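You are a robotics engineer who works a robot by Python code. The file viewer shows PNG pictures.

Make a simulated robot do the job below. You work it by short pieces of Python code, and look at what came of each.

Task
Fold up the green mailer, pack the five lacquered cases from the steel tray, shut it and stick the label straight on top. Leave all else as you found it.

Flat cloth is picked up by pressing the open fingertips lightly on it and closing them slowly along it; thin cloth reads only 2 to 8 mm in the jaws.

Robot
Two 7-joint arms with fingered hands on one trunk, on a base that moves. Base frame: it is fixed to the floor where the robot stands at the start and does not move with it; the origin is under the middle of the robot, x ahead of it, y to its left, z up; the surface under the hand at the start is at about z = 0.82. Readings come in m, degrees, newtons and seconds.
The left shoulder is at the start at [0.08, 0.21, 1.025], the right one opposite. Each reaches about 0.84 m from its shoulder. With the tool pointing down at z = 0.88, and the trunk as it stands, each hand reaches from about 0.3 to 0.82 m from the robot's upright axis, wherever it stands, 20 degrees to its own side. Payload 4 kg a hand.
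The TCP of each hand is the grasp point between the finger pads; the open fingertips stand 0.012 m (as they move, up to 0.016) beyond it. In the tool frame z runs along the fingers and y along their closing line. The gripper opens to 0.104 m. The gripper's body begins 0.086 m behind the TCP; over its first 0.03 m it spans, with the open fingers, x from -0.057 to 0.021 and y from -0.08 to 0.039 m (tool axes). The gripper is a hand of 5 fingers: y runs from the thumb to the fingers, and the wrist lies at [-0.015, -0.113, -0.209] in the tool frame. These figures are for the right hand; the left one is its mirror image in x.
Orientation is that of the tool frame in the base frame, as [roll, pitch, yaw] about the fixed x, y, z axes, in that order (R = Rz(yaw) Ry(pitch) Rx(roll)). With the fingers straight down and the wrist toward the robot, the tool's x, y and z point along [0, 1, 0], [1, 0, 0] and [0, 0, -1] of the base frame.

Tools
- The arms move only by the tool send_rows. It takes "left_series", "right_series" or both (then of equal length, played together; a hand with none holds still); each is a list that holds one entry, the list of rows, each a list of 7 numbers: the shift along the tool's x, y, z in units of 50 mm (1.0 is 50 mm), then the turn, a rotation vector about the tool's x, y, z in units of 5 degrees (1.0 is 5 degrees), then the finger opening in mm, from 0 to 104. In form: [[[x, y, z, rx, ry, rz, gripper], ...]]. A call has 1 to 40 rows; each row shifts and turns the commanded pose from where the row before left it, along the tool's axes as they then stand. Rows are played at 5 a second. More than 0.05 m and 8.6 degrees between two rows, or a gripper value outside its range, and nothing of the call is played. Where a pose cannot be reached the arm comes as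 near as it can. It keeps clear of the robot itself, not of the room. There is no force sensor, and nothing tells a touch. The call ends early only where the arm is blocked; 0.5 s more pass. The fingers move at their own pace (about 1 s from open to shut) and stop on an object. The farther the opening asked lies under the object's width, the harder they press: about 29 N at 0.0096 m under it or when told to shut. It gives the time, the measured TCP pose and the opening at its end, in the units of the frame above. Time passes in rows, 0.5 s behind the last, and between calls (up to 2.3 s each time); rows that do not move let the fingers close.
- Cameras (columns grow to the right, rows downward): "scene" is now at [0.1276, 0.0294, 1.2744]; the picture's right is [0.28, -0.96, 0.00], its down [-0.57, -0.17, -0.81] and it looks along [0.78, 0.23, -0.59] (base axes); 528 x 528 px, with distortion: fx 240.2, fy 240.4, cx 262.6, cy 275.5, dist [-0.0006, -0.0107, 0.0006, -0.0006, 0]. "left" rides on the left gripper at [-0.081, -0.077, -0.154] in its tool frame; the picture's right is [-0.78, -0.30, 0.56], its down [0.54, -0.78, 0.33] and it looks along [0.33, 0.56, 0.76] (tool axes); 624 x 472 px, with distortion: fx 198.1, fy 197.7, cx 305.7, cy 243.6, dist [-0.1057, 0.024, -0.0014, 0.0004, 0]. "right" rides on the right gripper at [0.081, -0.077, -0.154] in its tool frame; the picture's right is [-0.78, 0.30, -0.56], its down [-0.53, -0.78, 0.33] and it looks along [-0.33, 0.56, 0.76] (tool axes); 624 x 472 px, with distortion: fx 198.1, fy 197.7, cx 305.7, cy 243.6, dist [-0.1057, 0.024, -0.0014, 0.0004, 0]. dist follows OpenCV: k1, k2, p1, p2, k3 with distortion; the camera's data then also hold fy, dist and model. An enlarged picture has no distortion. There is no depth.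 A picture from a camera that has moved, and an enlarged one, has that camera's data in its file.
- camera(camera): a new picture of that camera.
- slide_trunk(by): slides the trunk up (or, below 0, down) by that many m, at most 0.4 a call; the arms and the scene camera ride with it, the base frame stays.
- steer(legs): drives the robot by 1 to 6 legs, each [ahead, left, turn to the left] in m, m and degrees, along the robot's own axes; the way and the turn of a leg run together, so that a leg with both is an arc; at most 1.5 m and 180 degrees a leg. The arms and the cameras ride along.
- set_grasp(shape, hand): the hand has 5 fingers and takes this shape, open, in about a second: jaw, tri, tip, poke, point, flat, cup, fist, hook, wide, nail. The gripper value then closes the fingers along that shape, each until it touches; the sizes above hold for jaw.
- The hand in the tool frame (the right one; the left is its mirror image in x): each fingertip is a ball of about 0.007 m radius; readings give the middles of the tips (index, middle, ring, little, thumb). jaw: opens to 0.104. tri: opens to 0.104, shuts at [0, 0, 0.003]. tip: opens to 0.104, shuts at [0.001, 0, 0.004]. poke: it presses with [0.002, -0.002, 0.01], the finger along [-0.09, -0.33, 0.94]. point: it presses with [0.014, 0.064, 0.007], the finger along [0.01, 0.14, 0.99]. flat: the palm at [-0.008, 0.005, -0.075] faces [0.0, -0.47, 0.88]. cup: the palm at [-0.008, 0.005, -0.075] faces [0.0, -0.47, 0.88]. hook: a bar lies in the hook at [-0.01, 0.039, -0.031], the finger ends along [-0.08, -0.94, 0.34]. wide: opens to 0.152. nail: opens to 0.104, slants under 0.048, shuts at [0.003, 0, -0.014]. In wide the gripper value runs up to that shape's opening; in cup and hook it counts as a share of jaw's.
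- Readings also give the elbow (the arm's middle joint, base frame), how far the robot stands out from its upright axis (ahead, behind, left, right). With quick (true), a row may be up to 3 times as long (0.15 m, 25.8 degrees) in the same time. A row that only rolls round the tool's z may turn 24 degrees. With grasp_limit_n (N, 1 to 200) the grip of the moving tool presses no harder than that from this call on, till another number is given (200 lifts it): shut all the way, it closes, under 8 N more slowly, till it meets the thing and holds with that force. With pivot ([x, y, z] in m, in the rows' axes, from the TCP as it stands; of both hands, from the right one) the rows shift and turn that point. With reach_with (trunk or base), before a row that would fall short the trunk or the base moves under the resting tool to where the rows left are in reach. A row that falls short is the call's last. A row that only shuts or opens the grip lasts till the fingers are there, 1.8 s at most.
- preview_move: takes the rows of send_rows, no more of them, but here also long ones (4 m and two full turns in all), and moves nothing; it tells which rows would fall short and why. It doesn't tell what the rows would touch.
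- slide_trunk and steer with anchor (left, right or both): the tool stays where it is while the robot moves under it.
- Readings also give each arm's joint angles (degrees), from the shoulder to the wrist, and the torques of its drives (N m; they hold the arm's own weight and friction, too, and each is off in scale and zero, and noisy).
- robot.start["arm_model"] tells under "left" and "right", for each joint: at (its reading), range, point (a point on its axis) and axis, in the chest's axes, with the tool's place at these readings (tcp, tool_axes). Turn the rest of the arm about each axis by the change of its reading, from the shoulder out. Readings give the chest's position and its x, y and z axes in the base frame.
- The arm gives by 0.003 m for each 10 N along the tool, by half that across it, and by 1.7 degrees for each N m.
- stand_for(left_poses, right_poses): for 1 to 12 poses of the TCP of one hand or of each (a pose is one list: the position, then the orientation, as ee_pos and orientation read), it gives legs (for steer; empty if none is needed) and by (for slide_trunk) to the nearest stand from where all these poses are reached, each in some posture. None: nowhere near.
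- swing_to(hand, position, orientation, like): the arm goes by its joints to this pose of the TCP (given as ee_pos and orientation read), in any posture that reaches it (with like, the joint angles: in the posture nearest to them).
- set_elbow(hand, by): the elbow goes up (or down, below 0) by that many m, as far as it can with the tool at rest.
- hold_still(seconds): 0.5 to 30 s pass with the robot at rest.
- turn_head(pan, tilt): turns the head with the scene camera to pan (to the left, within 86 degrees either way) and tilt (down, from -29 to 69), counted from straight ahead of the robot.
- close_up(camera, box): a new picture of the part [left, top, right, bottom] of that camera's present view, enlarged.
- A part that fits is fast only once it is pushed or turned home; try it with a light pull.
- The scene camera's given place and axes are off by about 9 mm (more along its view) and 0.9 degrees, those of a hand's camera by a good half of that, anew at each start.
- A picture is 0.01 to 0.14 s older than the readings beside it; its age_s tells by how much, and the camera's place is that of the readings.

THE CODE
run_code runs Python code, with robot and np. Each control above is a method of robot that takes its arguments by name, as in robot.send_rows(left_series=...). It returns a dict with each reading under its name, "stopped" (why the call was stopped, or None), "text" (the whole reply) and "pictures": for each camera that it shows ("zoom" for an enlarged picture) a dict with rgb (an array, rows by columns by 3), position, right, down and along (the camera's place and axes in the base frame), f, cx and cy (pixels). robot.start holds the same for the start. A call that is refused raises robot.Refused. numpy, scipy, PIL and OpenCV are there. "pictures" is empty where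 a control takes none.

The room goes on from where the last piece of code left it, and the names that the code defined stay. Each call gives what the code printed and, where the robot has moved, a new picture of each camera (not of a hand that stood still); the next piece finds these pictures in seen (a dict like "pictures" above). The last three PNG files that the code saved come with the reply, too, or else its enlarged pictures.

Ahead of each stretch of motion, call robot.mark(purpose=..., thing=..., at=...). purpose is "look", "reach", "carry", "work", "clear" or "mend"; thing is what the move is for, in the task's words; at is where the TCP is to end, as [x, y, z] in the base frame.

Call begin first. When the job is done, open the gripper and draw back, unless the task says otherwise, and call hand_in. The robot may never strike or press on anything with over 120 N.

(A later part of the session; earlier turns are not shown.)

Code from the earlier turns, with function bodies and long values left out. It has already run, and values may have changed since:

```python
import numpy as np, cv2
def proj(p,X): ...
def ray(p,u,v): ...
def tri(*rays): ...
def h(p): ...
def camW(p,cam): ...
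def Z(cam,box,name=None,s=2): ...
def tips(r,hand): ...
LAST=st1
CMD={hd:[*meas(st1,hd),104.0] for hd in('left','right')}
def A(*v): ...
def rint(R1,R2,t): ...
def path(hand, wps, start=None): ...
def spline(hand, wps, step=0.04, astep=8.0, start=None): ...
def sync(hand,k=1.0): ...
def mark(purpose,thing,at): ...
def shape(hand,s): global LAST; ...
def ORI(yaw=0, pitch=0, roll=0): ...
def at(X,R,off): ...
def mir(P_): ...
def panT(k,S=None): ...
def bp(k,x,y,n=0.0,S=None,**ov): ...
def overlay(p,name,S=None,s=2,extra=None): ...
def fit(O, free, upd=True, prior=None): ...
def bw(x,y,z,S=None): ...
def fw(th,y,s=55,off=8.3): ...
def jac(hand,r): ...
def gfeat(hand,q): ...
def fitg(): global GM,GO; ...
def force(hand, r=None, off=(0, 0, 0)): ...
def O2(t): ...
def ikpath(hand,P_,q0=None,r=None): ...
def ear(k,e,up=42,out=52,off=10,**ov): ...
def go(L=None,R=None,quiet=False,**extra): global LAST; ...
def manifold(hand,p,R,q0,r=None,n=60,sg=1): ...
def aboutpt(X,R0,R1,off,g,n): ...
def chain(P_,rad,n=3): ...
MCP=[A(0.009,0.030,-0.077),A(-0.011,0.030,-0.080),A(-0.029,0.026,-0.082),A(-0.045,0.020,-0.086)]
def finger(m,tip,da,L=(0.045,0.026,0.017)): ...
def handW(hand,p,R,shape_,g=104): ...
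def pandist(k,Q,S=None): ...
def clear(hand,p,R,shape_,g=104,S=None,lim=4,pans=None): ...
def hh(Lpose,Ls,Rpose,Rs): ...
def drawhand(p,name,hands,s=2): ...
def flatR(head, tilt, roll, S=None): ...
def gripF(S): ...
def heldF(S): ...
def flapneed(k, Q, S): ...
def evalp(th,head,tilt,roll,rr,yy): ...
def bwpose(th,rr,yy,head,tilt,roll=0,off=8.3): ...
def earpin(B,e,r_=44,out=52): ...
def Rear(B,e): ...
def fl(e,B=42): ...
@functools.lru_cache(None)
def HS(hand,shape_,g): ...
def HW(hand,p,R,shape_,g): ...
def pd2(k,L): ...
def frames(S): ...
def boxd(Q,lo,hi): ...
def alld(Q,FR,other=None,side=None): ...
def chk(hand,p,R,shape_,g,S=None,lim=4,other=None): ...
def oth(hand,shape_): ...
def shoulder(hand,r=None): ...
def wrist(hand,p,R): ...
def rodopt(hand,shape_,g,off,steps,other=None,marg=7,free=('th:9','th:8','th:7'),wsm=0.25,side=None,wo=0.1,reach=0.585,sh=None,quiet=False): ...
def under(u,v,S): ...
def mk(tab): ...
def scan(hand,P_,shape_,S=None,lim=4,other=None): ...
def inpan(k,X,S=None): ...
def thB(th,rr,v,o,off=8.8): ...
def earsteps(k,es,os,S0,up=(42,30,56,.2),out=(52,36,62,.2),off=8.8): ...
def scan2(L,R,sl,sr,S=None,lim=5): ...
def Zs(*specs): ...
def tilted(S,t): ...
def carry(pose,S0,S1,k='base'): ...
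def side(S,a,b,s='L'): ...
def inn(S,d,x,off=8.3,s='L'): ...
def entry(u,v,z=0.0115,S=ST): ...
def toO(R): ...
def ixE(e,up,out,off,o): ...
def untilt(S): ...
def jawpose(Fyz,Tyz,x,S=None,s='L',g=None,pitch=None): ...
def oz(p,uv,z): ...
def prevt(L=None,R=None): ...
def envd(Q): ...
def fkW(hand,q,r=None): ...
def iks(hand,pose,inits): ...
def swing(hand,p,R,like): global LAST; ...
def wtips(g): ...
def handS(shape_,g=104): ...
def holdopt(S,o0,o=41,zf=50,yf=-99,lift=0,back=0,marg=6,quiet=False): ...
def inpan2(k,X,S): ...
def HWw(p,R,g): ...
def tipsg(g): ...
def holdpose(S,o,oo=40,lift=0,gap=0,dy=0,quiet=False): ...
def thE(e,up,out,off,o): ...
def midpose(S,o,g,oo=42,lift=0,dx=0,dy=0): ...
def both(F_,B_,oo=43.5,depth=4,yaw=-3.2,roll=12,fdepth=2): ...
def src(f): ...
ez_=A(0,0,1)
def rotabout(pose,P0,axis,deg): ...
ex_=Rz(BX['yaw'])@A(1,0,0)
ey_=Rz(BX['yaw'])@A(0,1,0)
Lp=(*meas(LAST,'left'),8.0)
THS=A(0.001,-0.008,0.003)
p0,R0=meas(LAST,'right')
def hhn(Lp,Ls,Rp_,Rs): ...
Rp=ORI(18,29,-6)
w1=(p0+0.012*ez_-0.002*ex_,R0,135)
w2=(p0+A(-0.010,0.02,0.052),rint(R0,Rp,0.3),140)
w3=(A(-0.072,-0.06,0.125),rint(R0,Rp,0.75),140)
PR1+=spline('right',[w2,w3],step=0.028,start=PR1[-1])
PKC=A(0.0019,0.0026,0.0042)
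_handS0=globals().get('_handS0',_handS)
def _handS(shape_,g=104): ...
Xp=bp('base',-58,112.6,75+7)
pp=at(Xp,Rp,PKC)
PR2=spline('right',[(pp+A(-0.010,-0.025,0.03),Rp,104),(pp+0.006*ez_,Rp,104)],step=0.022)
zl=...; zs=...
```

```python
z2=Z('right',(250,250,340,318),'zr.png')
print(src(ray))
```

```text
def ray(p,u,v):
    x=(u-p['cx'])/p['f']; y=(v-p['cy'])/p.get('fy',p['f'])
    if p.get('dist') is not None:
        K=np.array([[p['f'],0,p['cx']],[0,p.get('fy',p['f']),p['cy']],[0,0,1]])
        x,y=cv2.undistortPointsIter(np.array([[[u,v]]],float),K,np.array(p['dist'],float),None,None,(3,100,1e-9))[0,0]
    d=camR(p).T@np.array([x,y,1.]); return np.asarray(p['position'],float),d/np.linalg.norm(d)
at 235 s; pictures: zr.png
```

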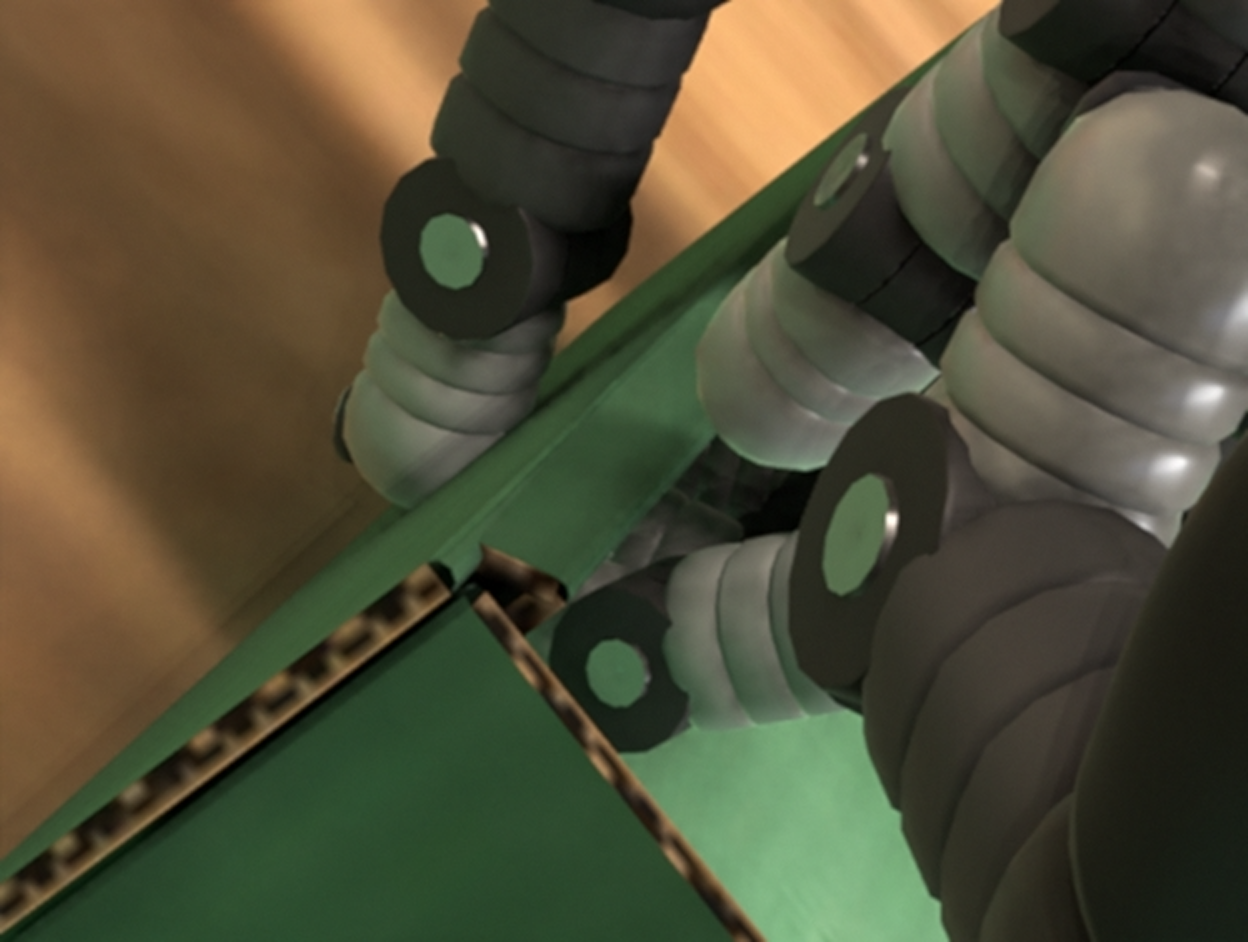

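```python
def T2(*obs):
    X,e=tri(*[ray(p,*h(uv)) for p,uv in obs]); return X,np.round(np.array(e)*1000,1)
for nm,a,b in(('tip',(788,378),(484,378)),('ridge',(567,592),(657,342)),('outer',(483,546),(691,380)),('sLtop',(428,563),(722,372))):
    X,e=T2((z2,a),(zl,b)); print(nm,inpan('base',X),e)
print(proj(z2,tips(LAST,'right')[0])*2,proj(zl,tips(LAST,'right')[0])*2)
```

```text
tip [-59.8 112.3  88. ] [0.2 0.2]
ridge [-75.4 111.6  73.8] [0.1 0.1]
outer [-76.3 117.2  71.7] [0. 0.]
sLtop [-79.8 118.4  70.4] [0.6 0.6]
[[800.3199 372.8246]] [[477.7883 366.9652]]
at 235 s; pictures: none, as the robot has not moved
```

```python
p=CMD['right'][0]-0.023*ez_-0.0015*ex_
mark('work','green mailer left wall top',p)
go(R=path('right',[(p,None,None,None,5)]))
print([l for l in LAST['text'].split('\n') if not any(l.startswith(k) for k in('left','right','time','trunk','robot','stands','chest','head'))])
print(inpan('base',tips(LAST,'right'))[0],force('right'),force('left'))
zr,zl=Zs(('right',(250,250,340,318),'zr.png'),('left',(260,170,400,310),'zl.png'))
```

```text
right p [-0.0554  0.0445  0.0798] err mm [-0.   2.1 10.2] rot [ 0.4 -0.9  0.1] gap 0.0001 q [ 24. -28. -54. 112. -40. -28.  13.] tq [1.11, -1.93, 3.24, -1.79, 0.03, -2.29, -0.31]
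[]
[-60.1 115.1  75.8] [  3.7   0.6 -19.1] [ -1.6  -2.8 -26.8]
at 237 s; pictures: scene, right, zr.png, zl.png
```

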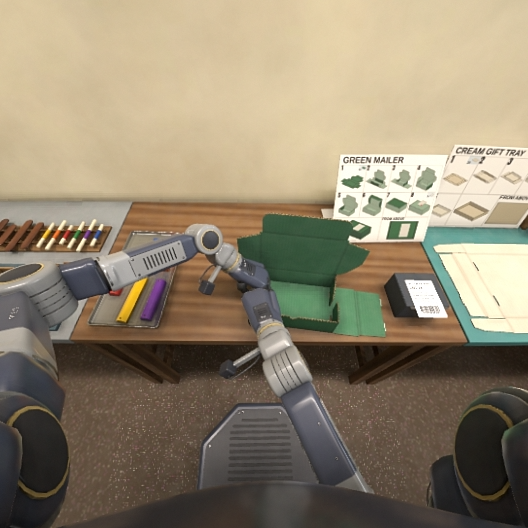

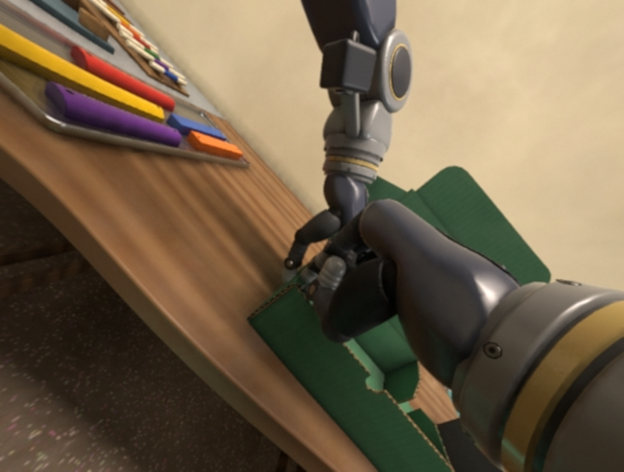

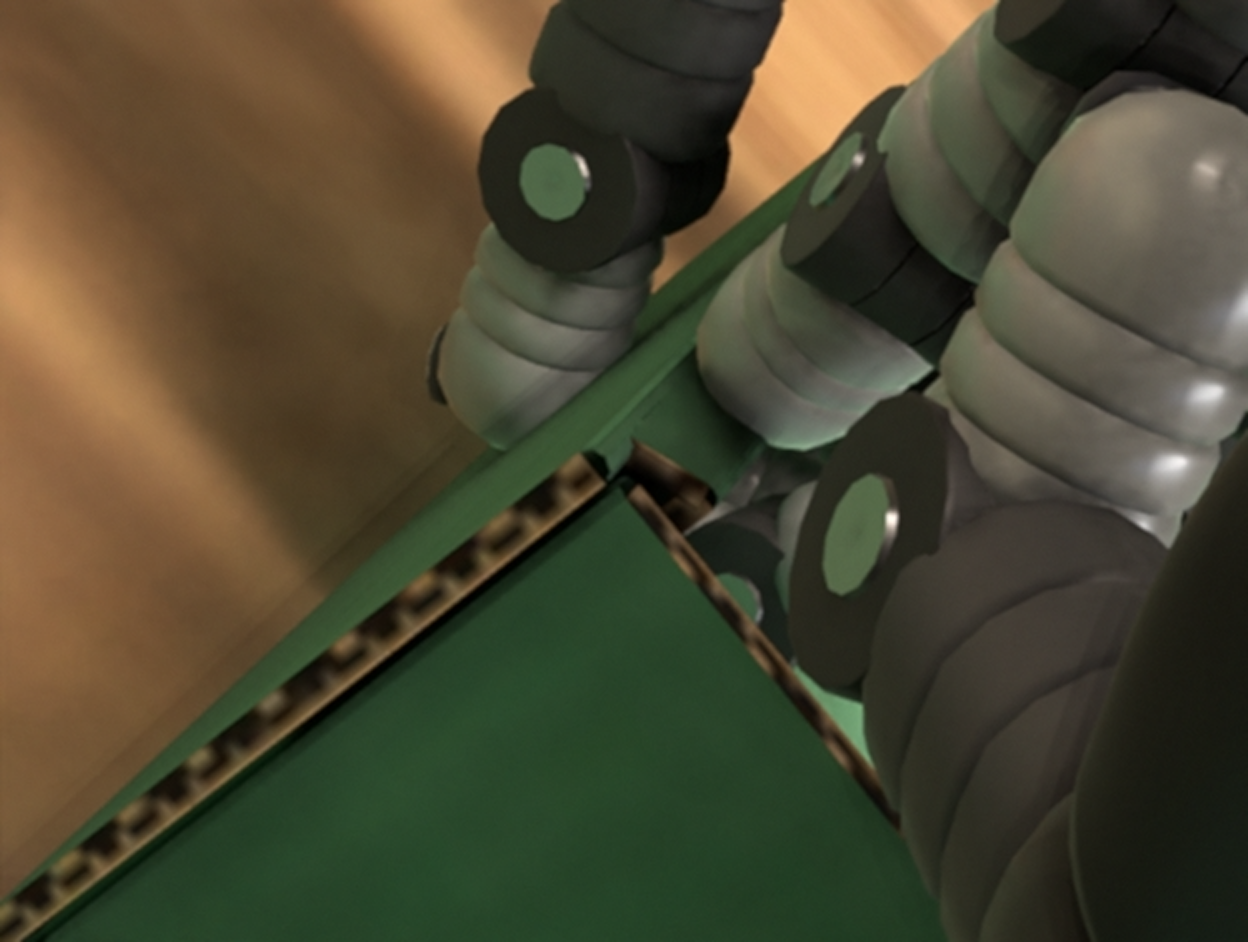

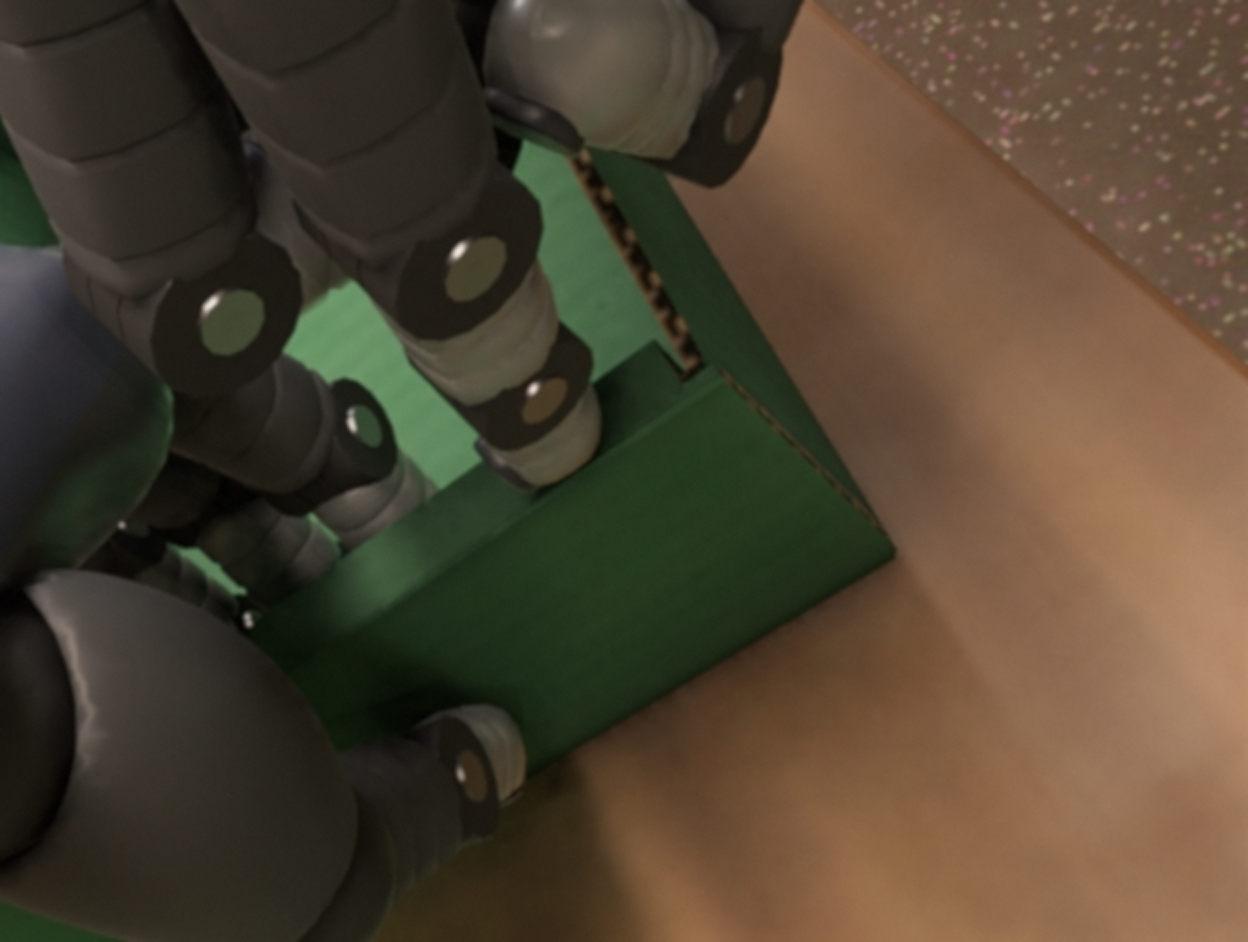

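```python
for nm,a,b in(('tip',(788,358),(540,428)),('ridge',(716,497),(655,341)),('outer',(634,441),(685,378)),('sLtop',(586,452),(718,372))):
    X,e=T2((zr,a),(zl,b)); print(nm,inpan('base',X),e)
z3=Z('right',(280,260,360,330),'zr.png')
```

```text
tip [-60.7 114.9  76.1] [1. 1.]
ridge [-76.4 112.3  73.5] [0.9 0.9]
outer [-77.2 118.1  72.2] [1.2 1.2]
sLtop [-80.6 119.6  71.1] [1.4 1.4]
at 237 s; pictures: zr.png
```

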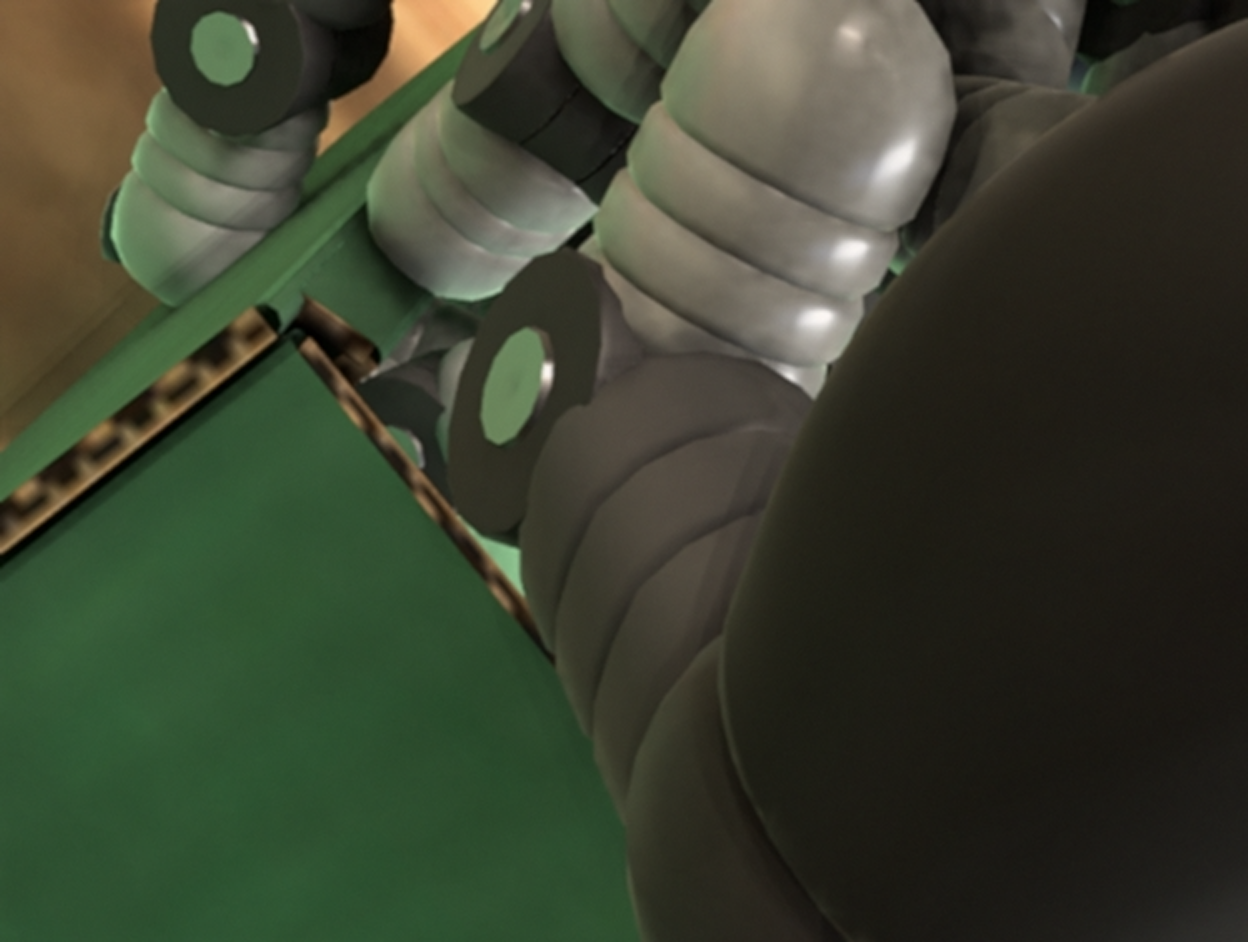

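```python
p=CMD['right'][0]-0.009*ez_-0.0035*ey_-0.001*ex_
mark('work','green mailer left wall top',p)
go(R=path('right',[(p,None,None,None,4)]))
print([l for l in LAST['text'].split('\n') if not any(l.startswith(k) for k in('left','right','time','trunk','robot','stands','chest','head'))])
print(inpan('base',tips(LAST,'right'))[0],force('right'),force('left'),LAST['left_finger_gap'])
zr,zl,zs=Zs(('right',(250,250,340,318),'zr.png'),('left',(260,170,400,310),'zl.png'),('scene',(235,265,305,335),'zs.png'))
```

```text
right p [-0.0561  0.0424  0.0788] err mm [ 0.8  3.3 18.2] rot [ 0.8 -1.7  0.3] gap 0.0001 q [ 23. -29. -52. 111. -40. -26.  13.] tq [2.13, -5.1, 6.49, -5.9, -0.42, -4.67, -0.55]
[]
[-60.4 113.   74.8] [  1.1  -4.1 -28.2] [ -2.7  -0.7 -23.1] 0.0104
at 239 s; pictures: scene, zr.png, zl.png, zs.png
```

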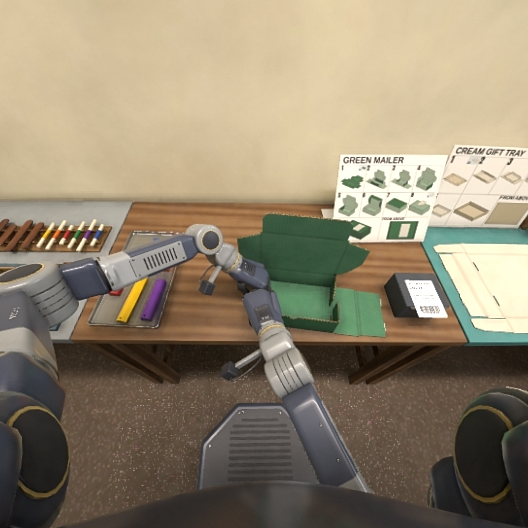

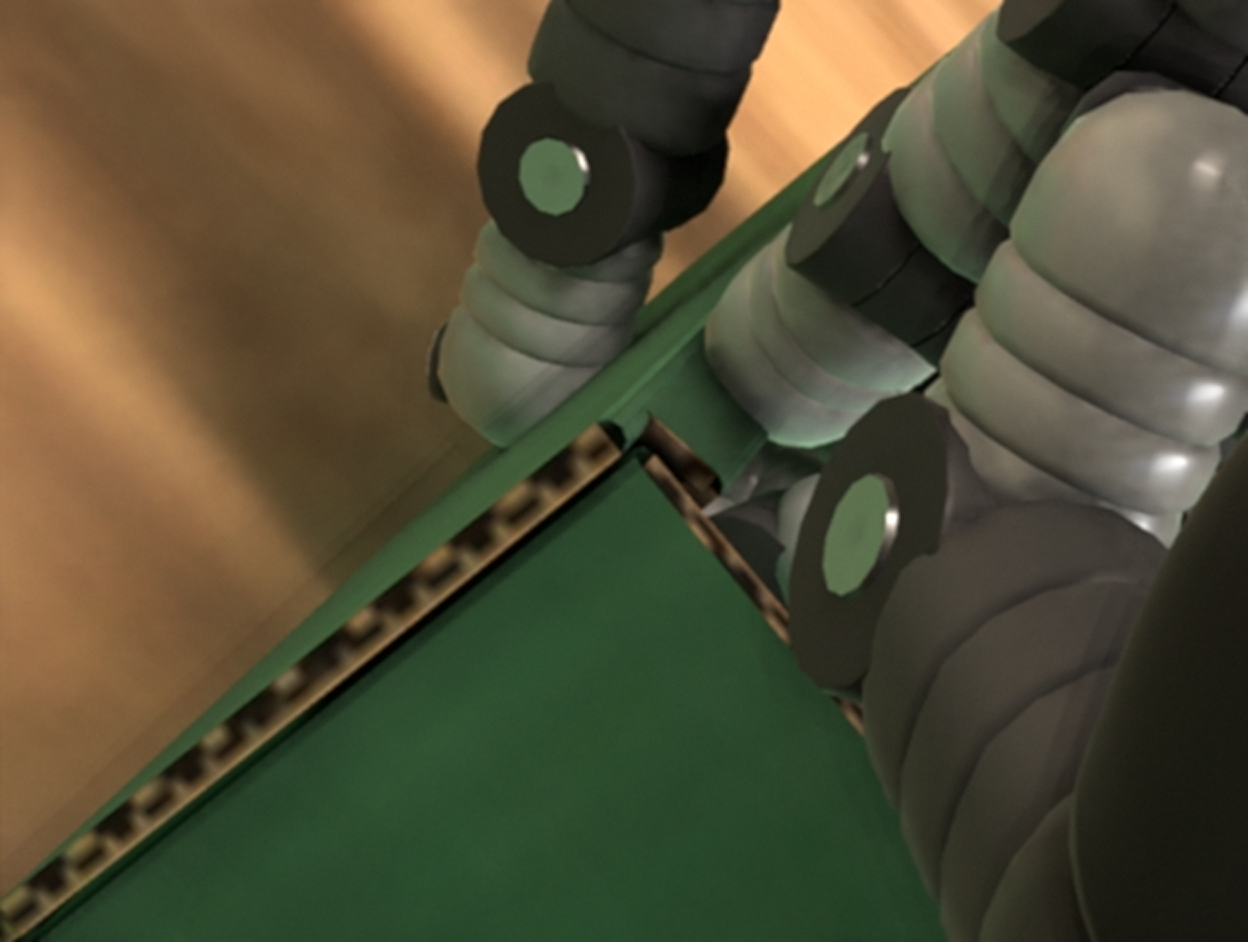

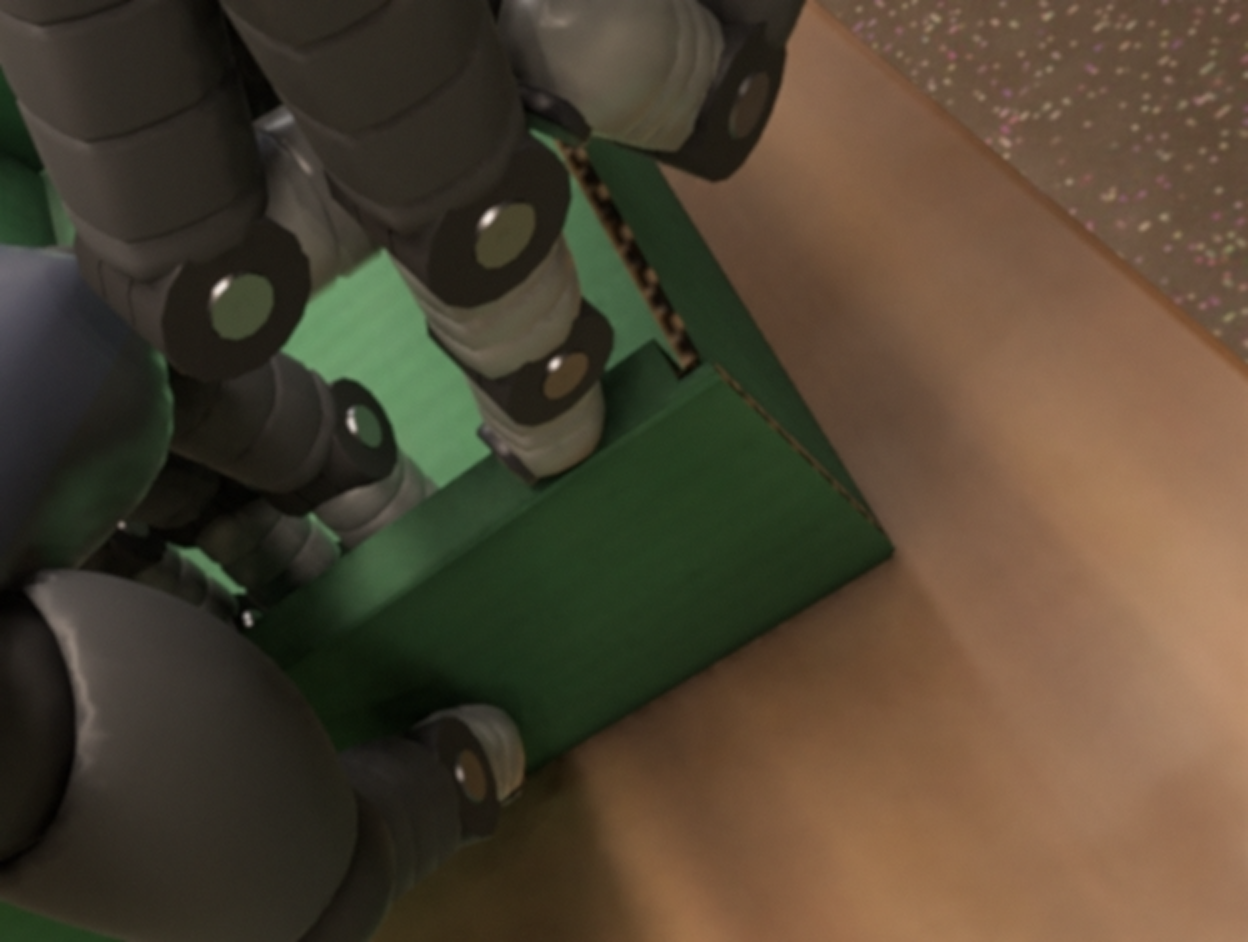

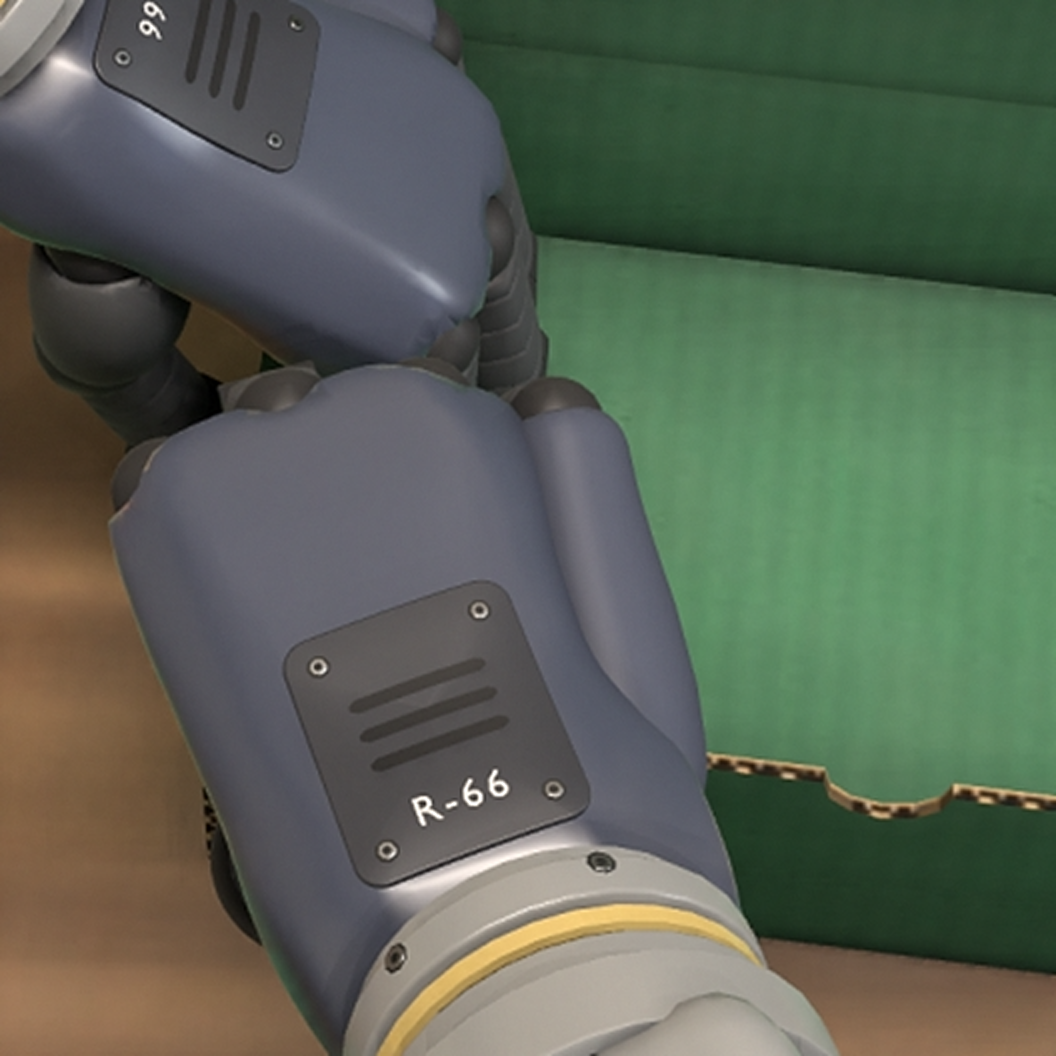

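```python
p=CMD['right'][0]-0.007*ez_-0.0008*ey_-0.0005*ex_
mark('work','green mailer left wall top',p)
go(R=path('right',[(p,None,None,None,3)]))
print([l for l in LAST['text'].split('\n') if not any(l.startswith(k) for k in('left','right','time','trunk','robot','stands','chest','head'))])
print(inpan('base',tips(LAST,'right'))[0],force('right'),force('left'),LAST['left_finger_gap'])
zr,zl=Zs(('right',(250,250,340,318),'zr.png'),('left',(260,170,400,310),'zl.png'))
```

```text
right p [-0.057   0.0413  0.0776] err mm [ 0.6  3.  24. ] rot [ 1.3 -2.4  0.4] gap 0.0001 q [ 22. -29. -51. 111. -40. -24.  13.] tq [2.56, -6.49, 8.09, -10.13, -0.38, -6.21, -0.7]
[]
[-60.3 112.2  74.1] [  4.   -3.4 -37.7] [ -3.8  -0.8 -22. ] 0.0103
at 240 s; pictures: scene, zr.png, zl.png
```

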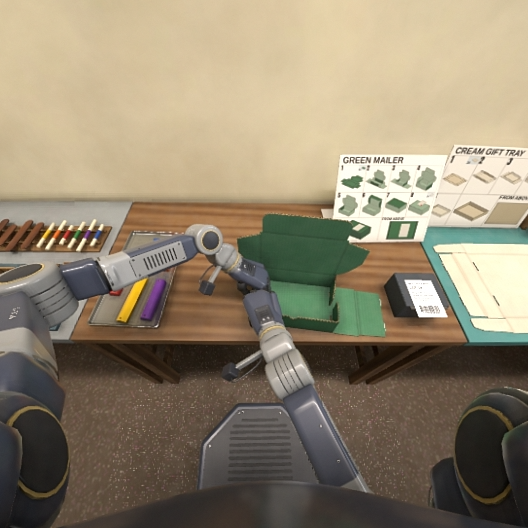

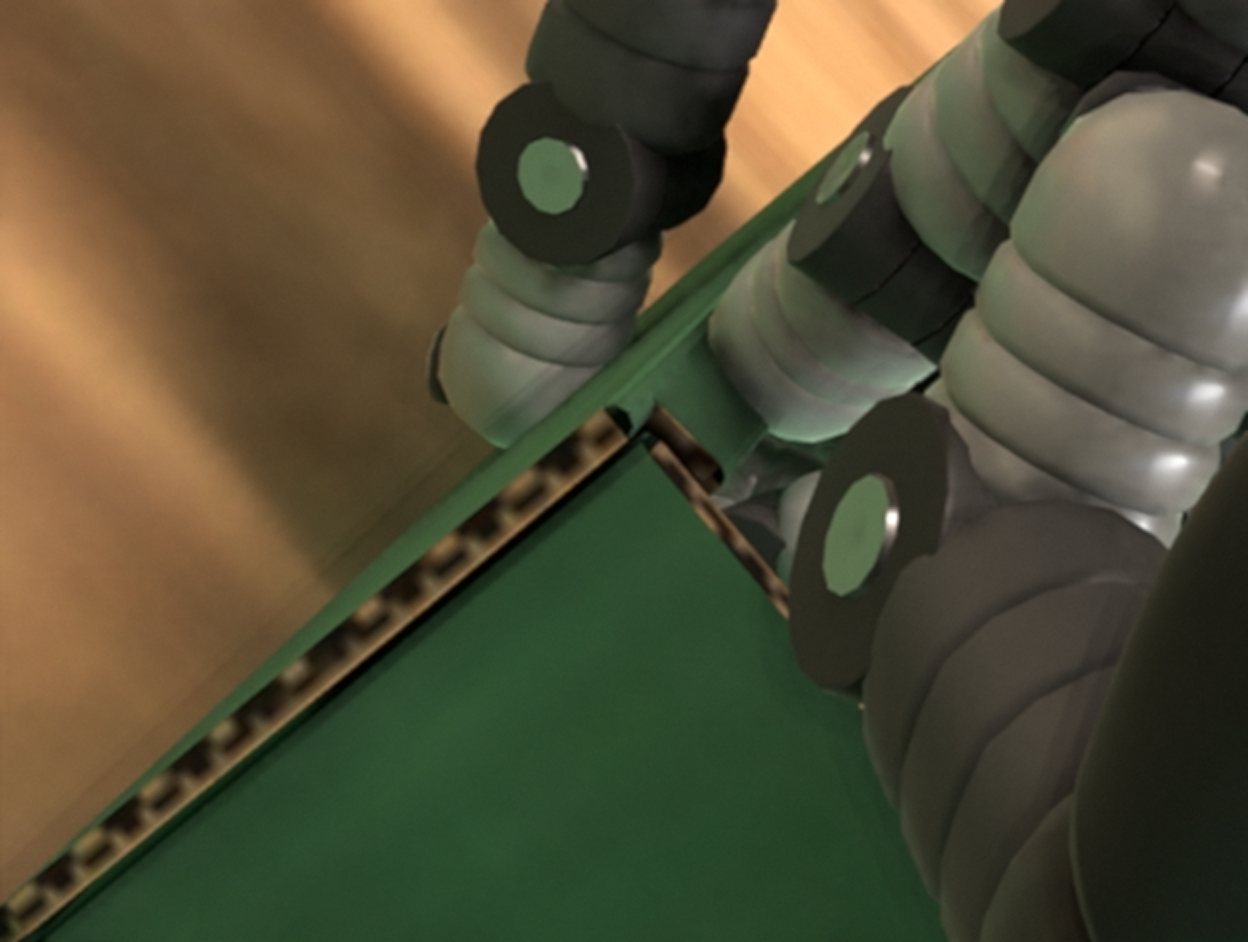

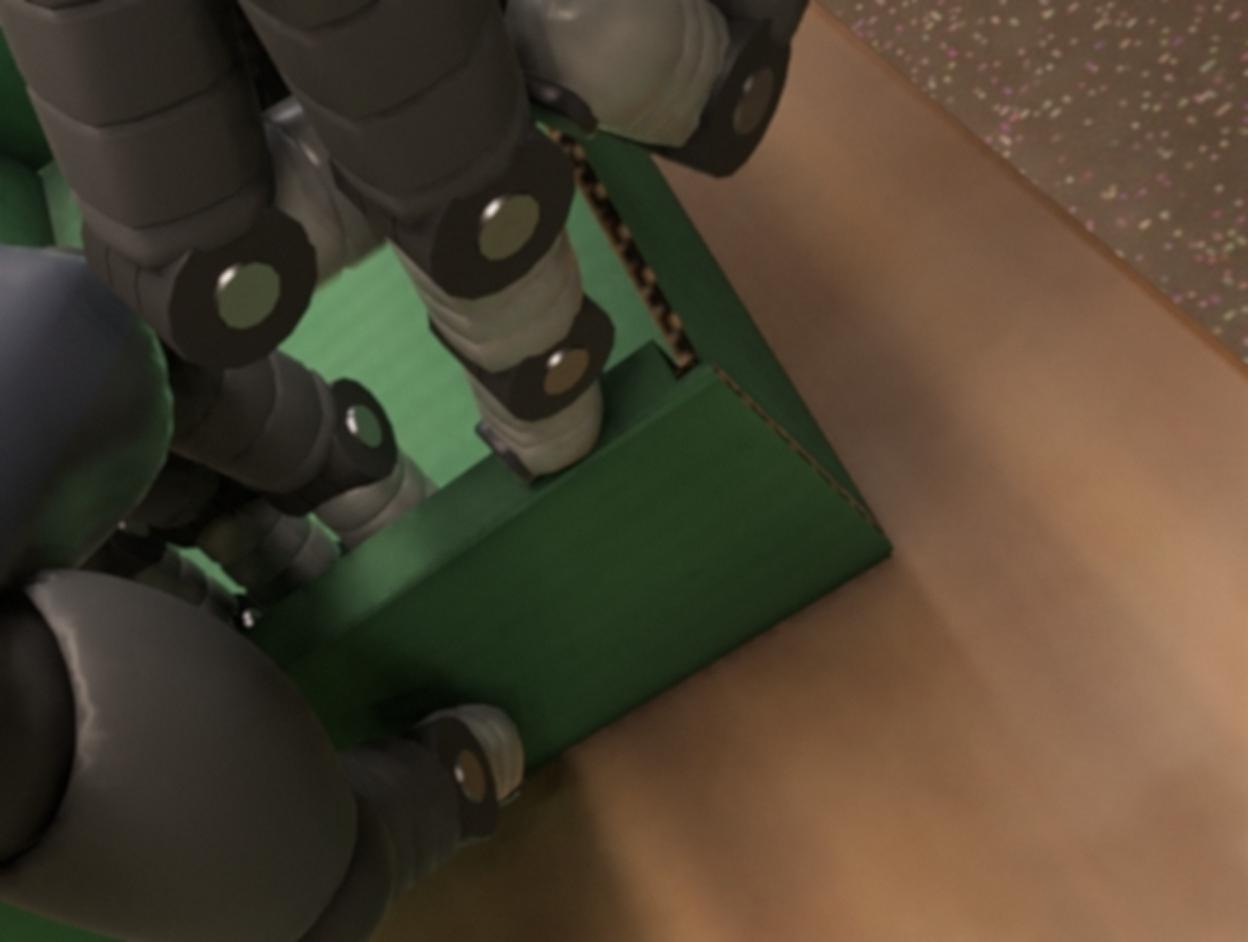

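```python
import linecache
ks=[k for k in linecache.cache.keys() if k.startswith('code')]; print(len(ks),ks[-5:])
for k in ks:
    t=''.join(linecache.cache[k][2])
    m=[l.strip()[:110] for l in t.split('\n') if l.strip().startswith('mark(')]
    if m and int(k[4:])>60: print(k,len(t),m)
```

```text
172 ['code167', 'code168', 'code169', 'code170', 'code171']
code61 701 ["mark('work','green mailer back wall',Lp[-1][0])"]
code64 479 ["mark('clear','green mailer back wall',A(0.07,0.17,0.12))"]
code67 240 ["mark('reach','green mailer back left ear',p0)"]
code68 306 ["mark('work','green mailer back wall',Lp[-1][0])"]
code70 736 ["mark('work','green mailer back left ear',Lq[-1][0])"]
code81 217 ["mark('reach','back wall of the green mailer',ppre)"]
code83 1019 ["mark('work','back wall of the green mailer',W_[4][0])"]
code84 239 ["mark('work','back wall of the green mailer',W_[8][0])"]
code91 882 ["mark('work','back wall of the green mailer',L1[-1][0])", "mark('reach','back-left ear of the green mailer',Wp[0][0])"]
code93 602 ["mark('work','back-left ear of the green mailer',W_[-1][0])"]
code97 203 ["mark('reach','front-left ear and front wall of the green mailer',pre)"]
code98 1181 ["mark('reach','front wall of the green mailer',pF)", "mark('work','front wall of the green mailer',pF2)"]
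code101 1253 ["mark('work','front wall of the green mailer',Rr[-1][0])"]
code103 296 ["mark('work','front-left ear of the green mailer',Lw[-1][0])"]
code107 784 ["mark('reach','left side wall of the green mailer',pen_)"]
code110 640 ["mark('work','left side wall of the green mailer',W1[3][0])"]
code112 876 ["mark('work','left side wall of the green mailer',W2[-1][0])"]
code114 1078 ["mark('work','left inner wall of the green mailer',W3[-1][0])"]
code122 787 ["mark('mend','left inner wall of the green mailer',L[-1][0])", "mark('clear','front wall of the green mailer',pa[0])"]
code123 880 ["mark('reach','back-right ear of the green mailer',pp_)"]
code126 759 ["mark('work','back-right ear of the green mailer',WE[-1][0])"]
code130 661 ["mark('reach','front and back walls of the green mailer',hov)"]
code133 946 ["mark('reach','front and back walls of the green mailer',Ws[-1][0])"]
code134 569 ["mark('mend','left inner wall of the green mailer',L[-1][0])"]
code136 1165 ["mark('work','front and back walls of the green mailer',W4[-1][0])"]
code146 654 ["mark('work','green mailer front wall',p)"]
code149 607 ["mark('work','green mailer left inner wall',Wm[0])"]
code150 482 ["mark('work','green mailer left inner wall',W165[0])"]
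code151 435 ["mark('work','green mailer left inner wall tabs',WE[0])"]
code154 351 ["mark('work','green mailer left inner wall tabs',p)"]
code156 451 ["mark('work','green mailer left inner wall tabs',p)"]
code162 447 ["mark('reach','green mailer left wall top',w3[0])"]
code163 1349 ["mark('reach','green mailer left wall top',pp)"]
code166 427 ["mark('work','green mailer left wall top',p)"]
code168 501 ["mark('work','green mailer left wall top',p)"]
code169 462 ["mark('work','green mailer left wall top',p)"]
at 240 s; pictures: none, as the robot has not moved
```

```python
p0,R0,_=CMD['right']
Rw=ORI(15,10,18); pw=A(-0.075,-0.135,0.135)
PR=path('right',[(p0+0.034*ez_,R0,104,None,3)]); PR+=spline('right',[(p0+A(-0.015,-0.04,0.062),rint(R0,Rw,0.2),104),(pw,Rw,104)],step=0.035,start=PR[-1])
scan2(None,PR[3:],'jaw','poke',lim=6); print(len(PR),prevt(R=PR))
mark('clear','green mailer left wall top',pw)
go(R=PR)
print(force('left'))
pr=camW(robot.camera(camera='right')['pictures']['right'],'right'); u=proj(pr,bp('base',-10,112,1.25))[0]; print(u)
zr,zs=Zs(('right',(u[0]-45,u[1]-34,u[0]+45,u[1]+34),'zr.png'),('scene',(235,265,305,335),'zs.png'))
```

```text
9 every row is in reach
right p [-0.0741 -0.1351  0.1358] err mm [ 0.9 -0.1  0.8] rot [-0.2 -0.3 -0.2] gap 0.0001 q [ 24.  -7.  -7. 130.  34. -86. -16.] tq [0.73, 3.91, 1.69, 5.43, 0.53, 0.76, 0.02]
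[  0.7  -3.7 -24.7]
[217.7111 231.9794]
at 243 s; pictures: scene, right, zr.png, zs.png
```

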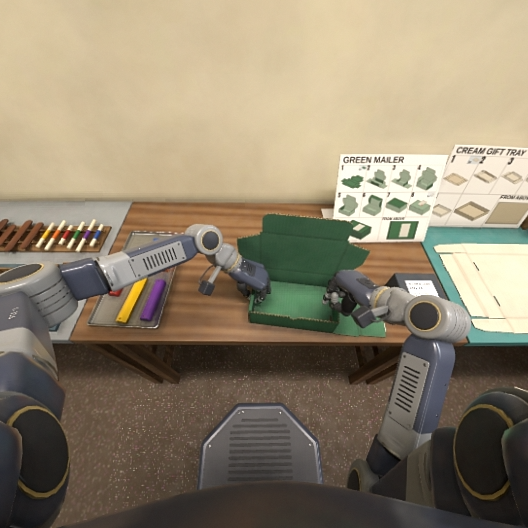

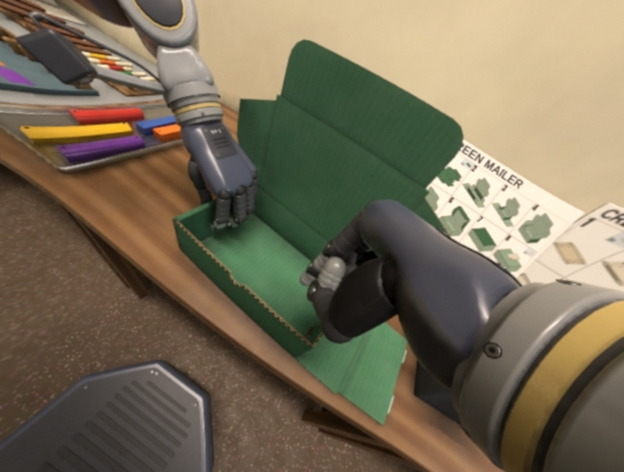

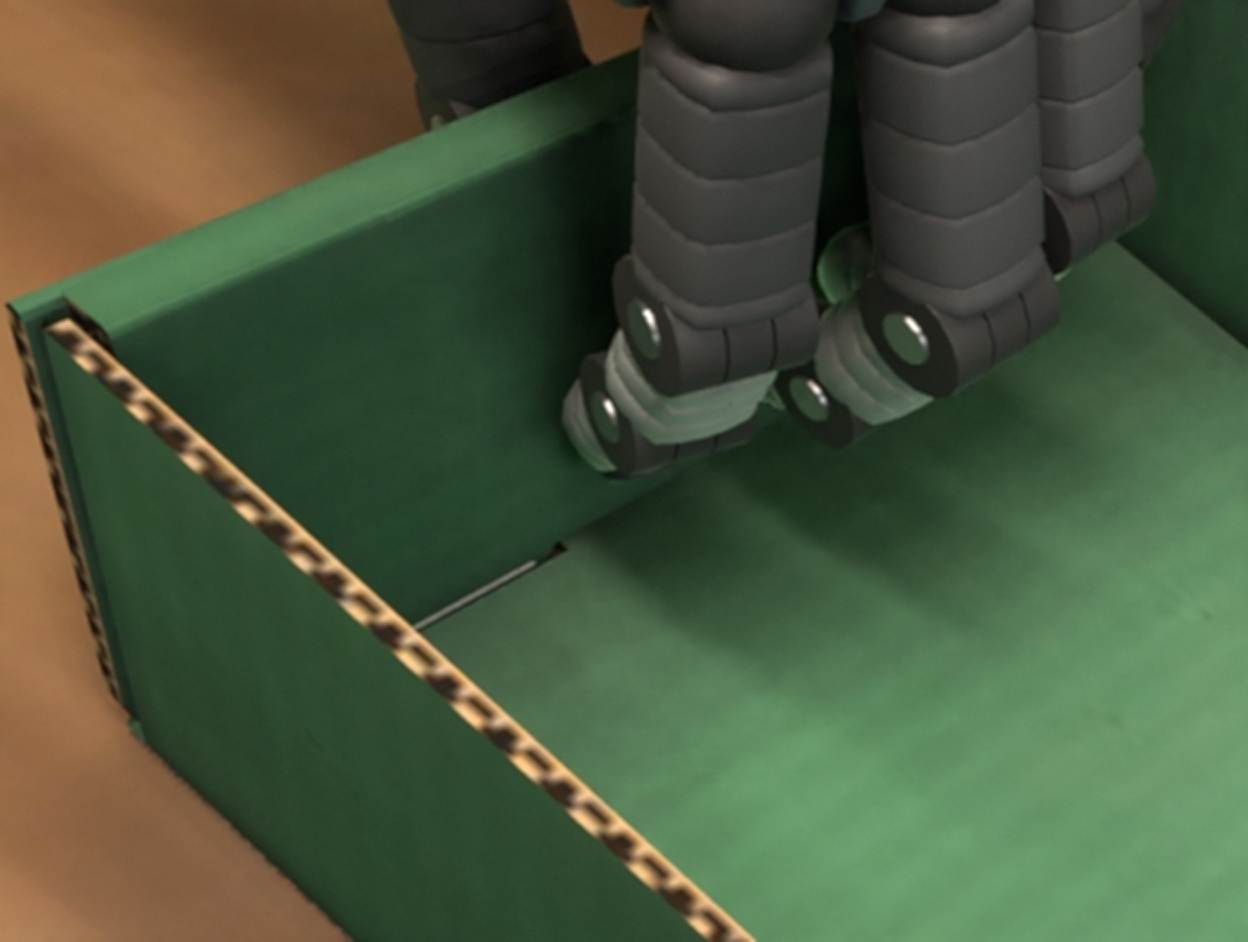

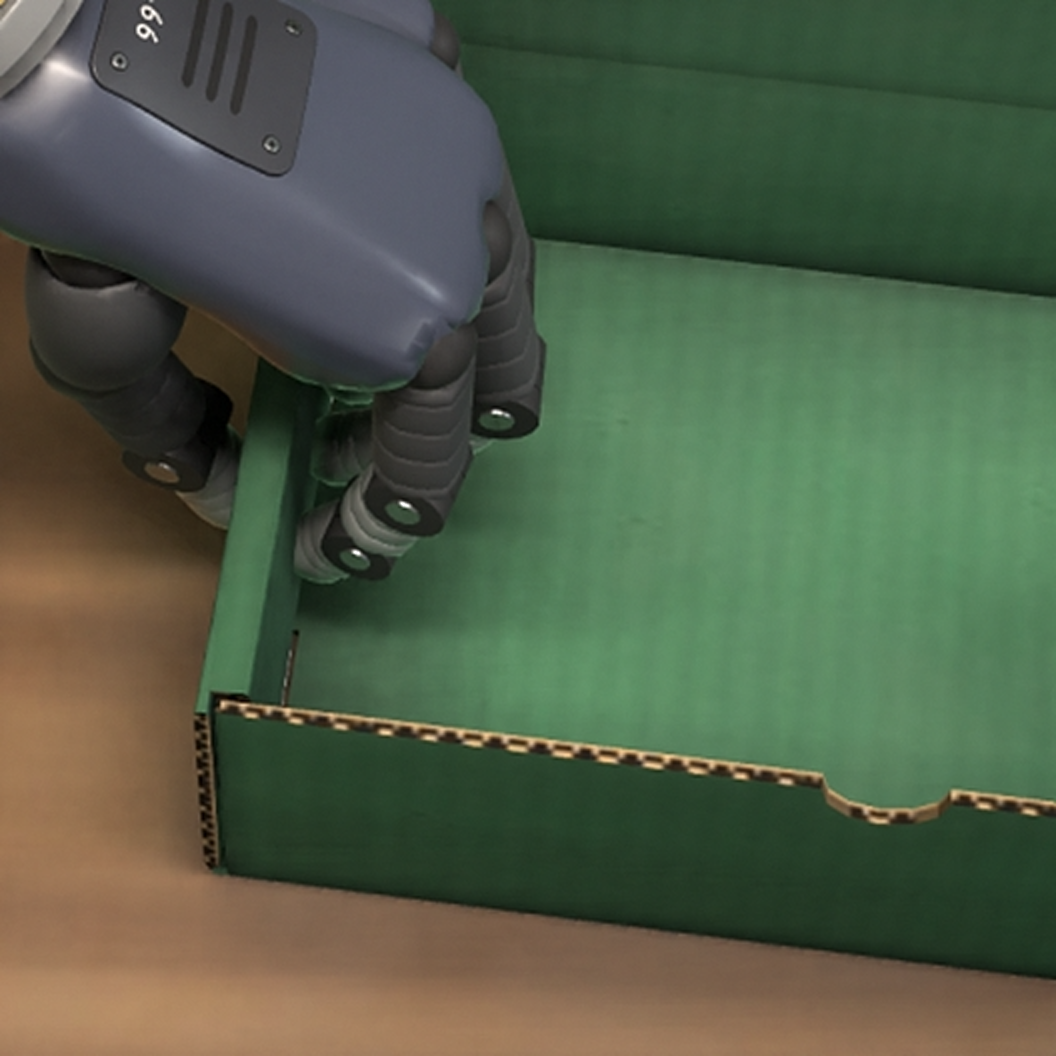

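```python
z2=Z('right',(188,221,228,251),'zr.png'); 
ps=camW(robot.camera(camera='scene')['pictures']['scene'],'scene'); u=proj(ps,bp('base',-35,112,1.25))[0]
z3=Z('scene',(u[0]-15,u[1]-15,u[0]+15,u[1]+15),'zs.png')
```

```text
at 243 s; pictures: zr.png, zs.png
```

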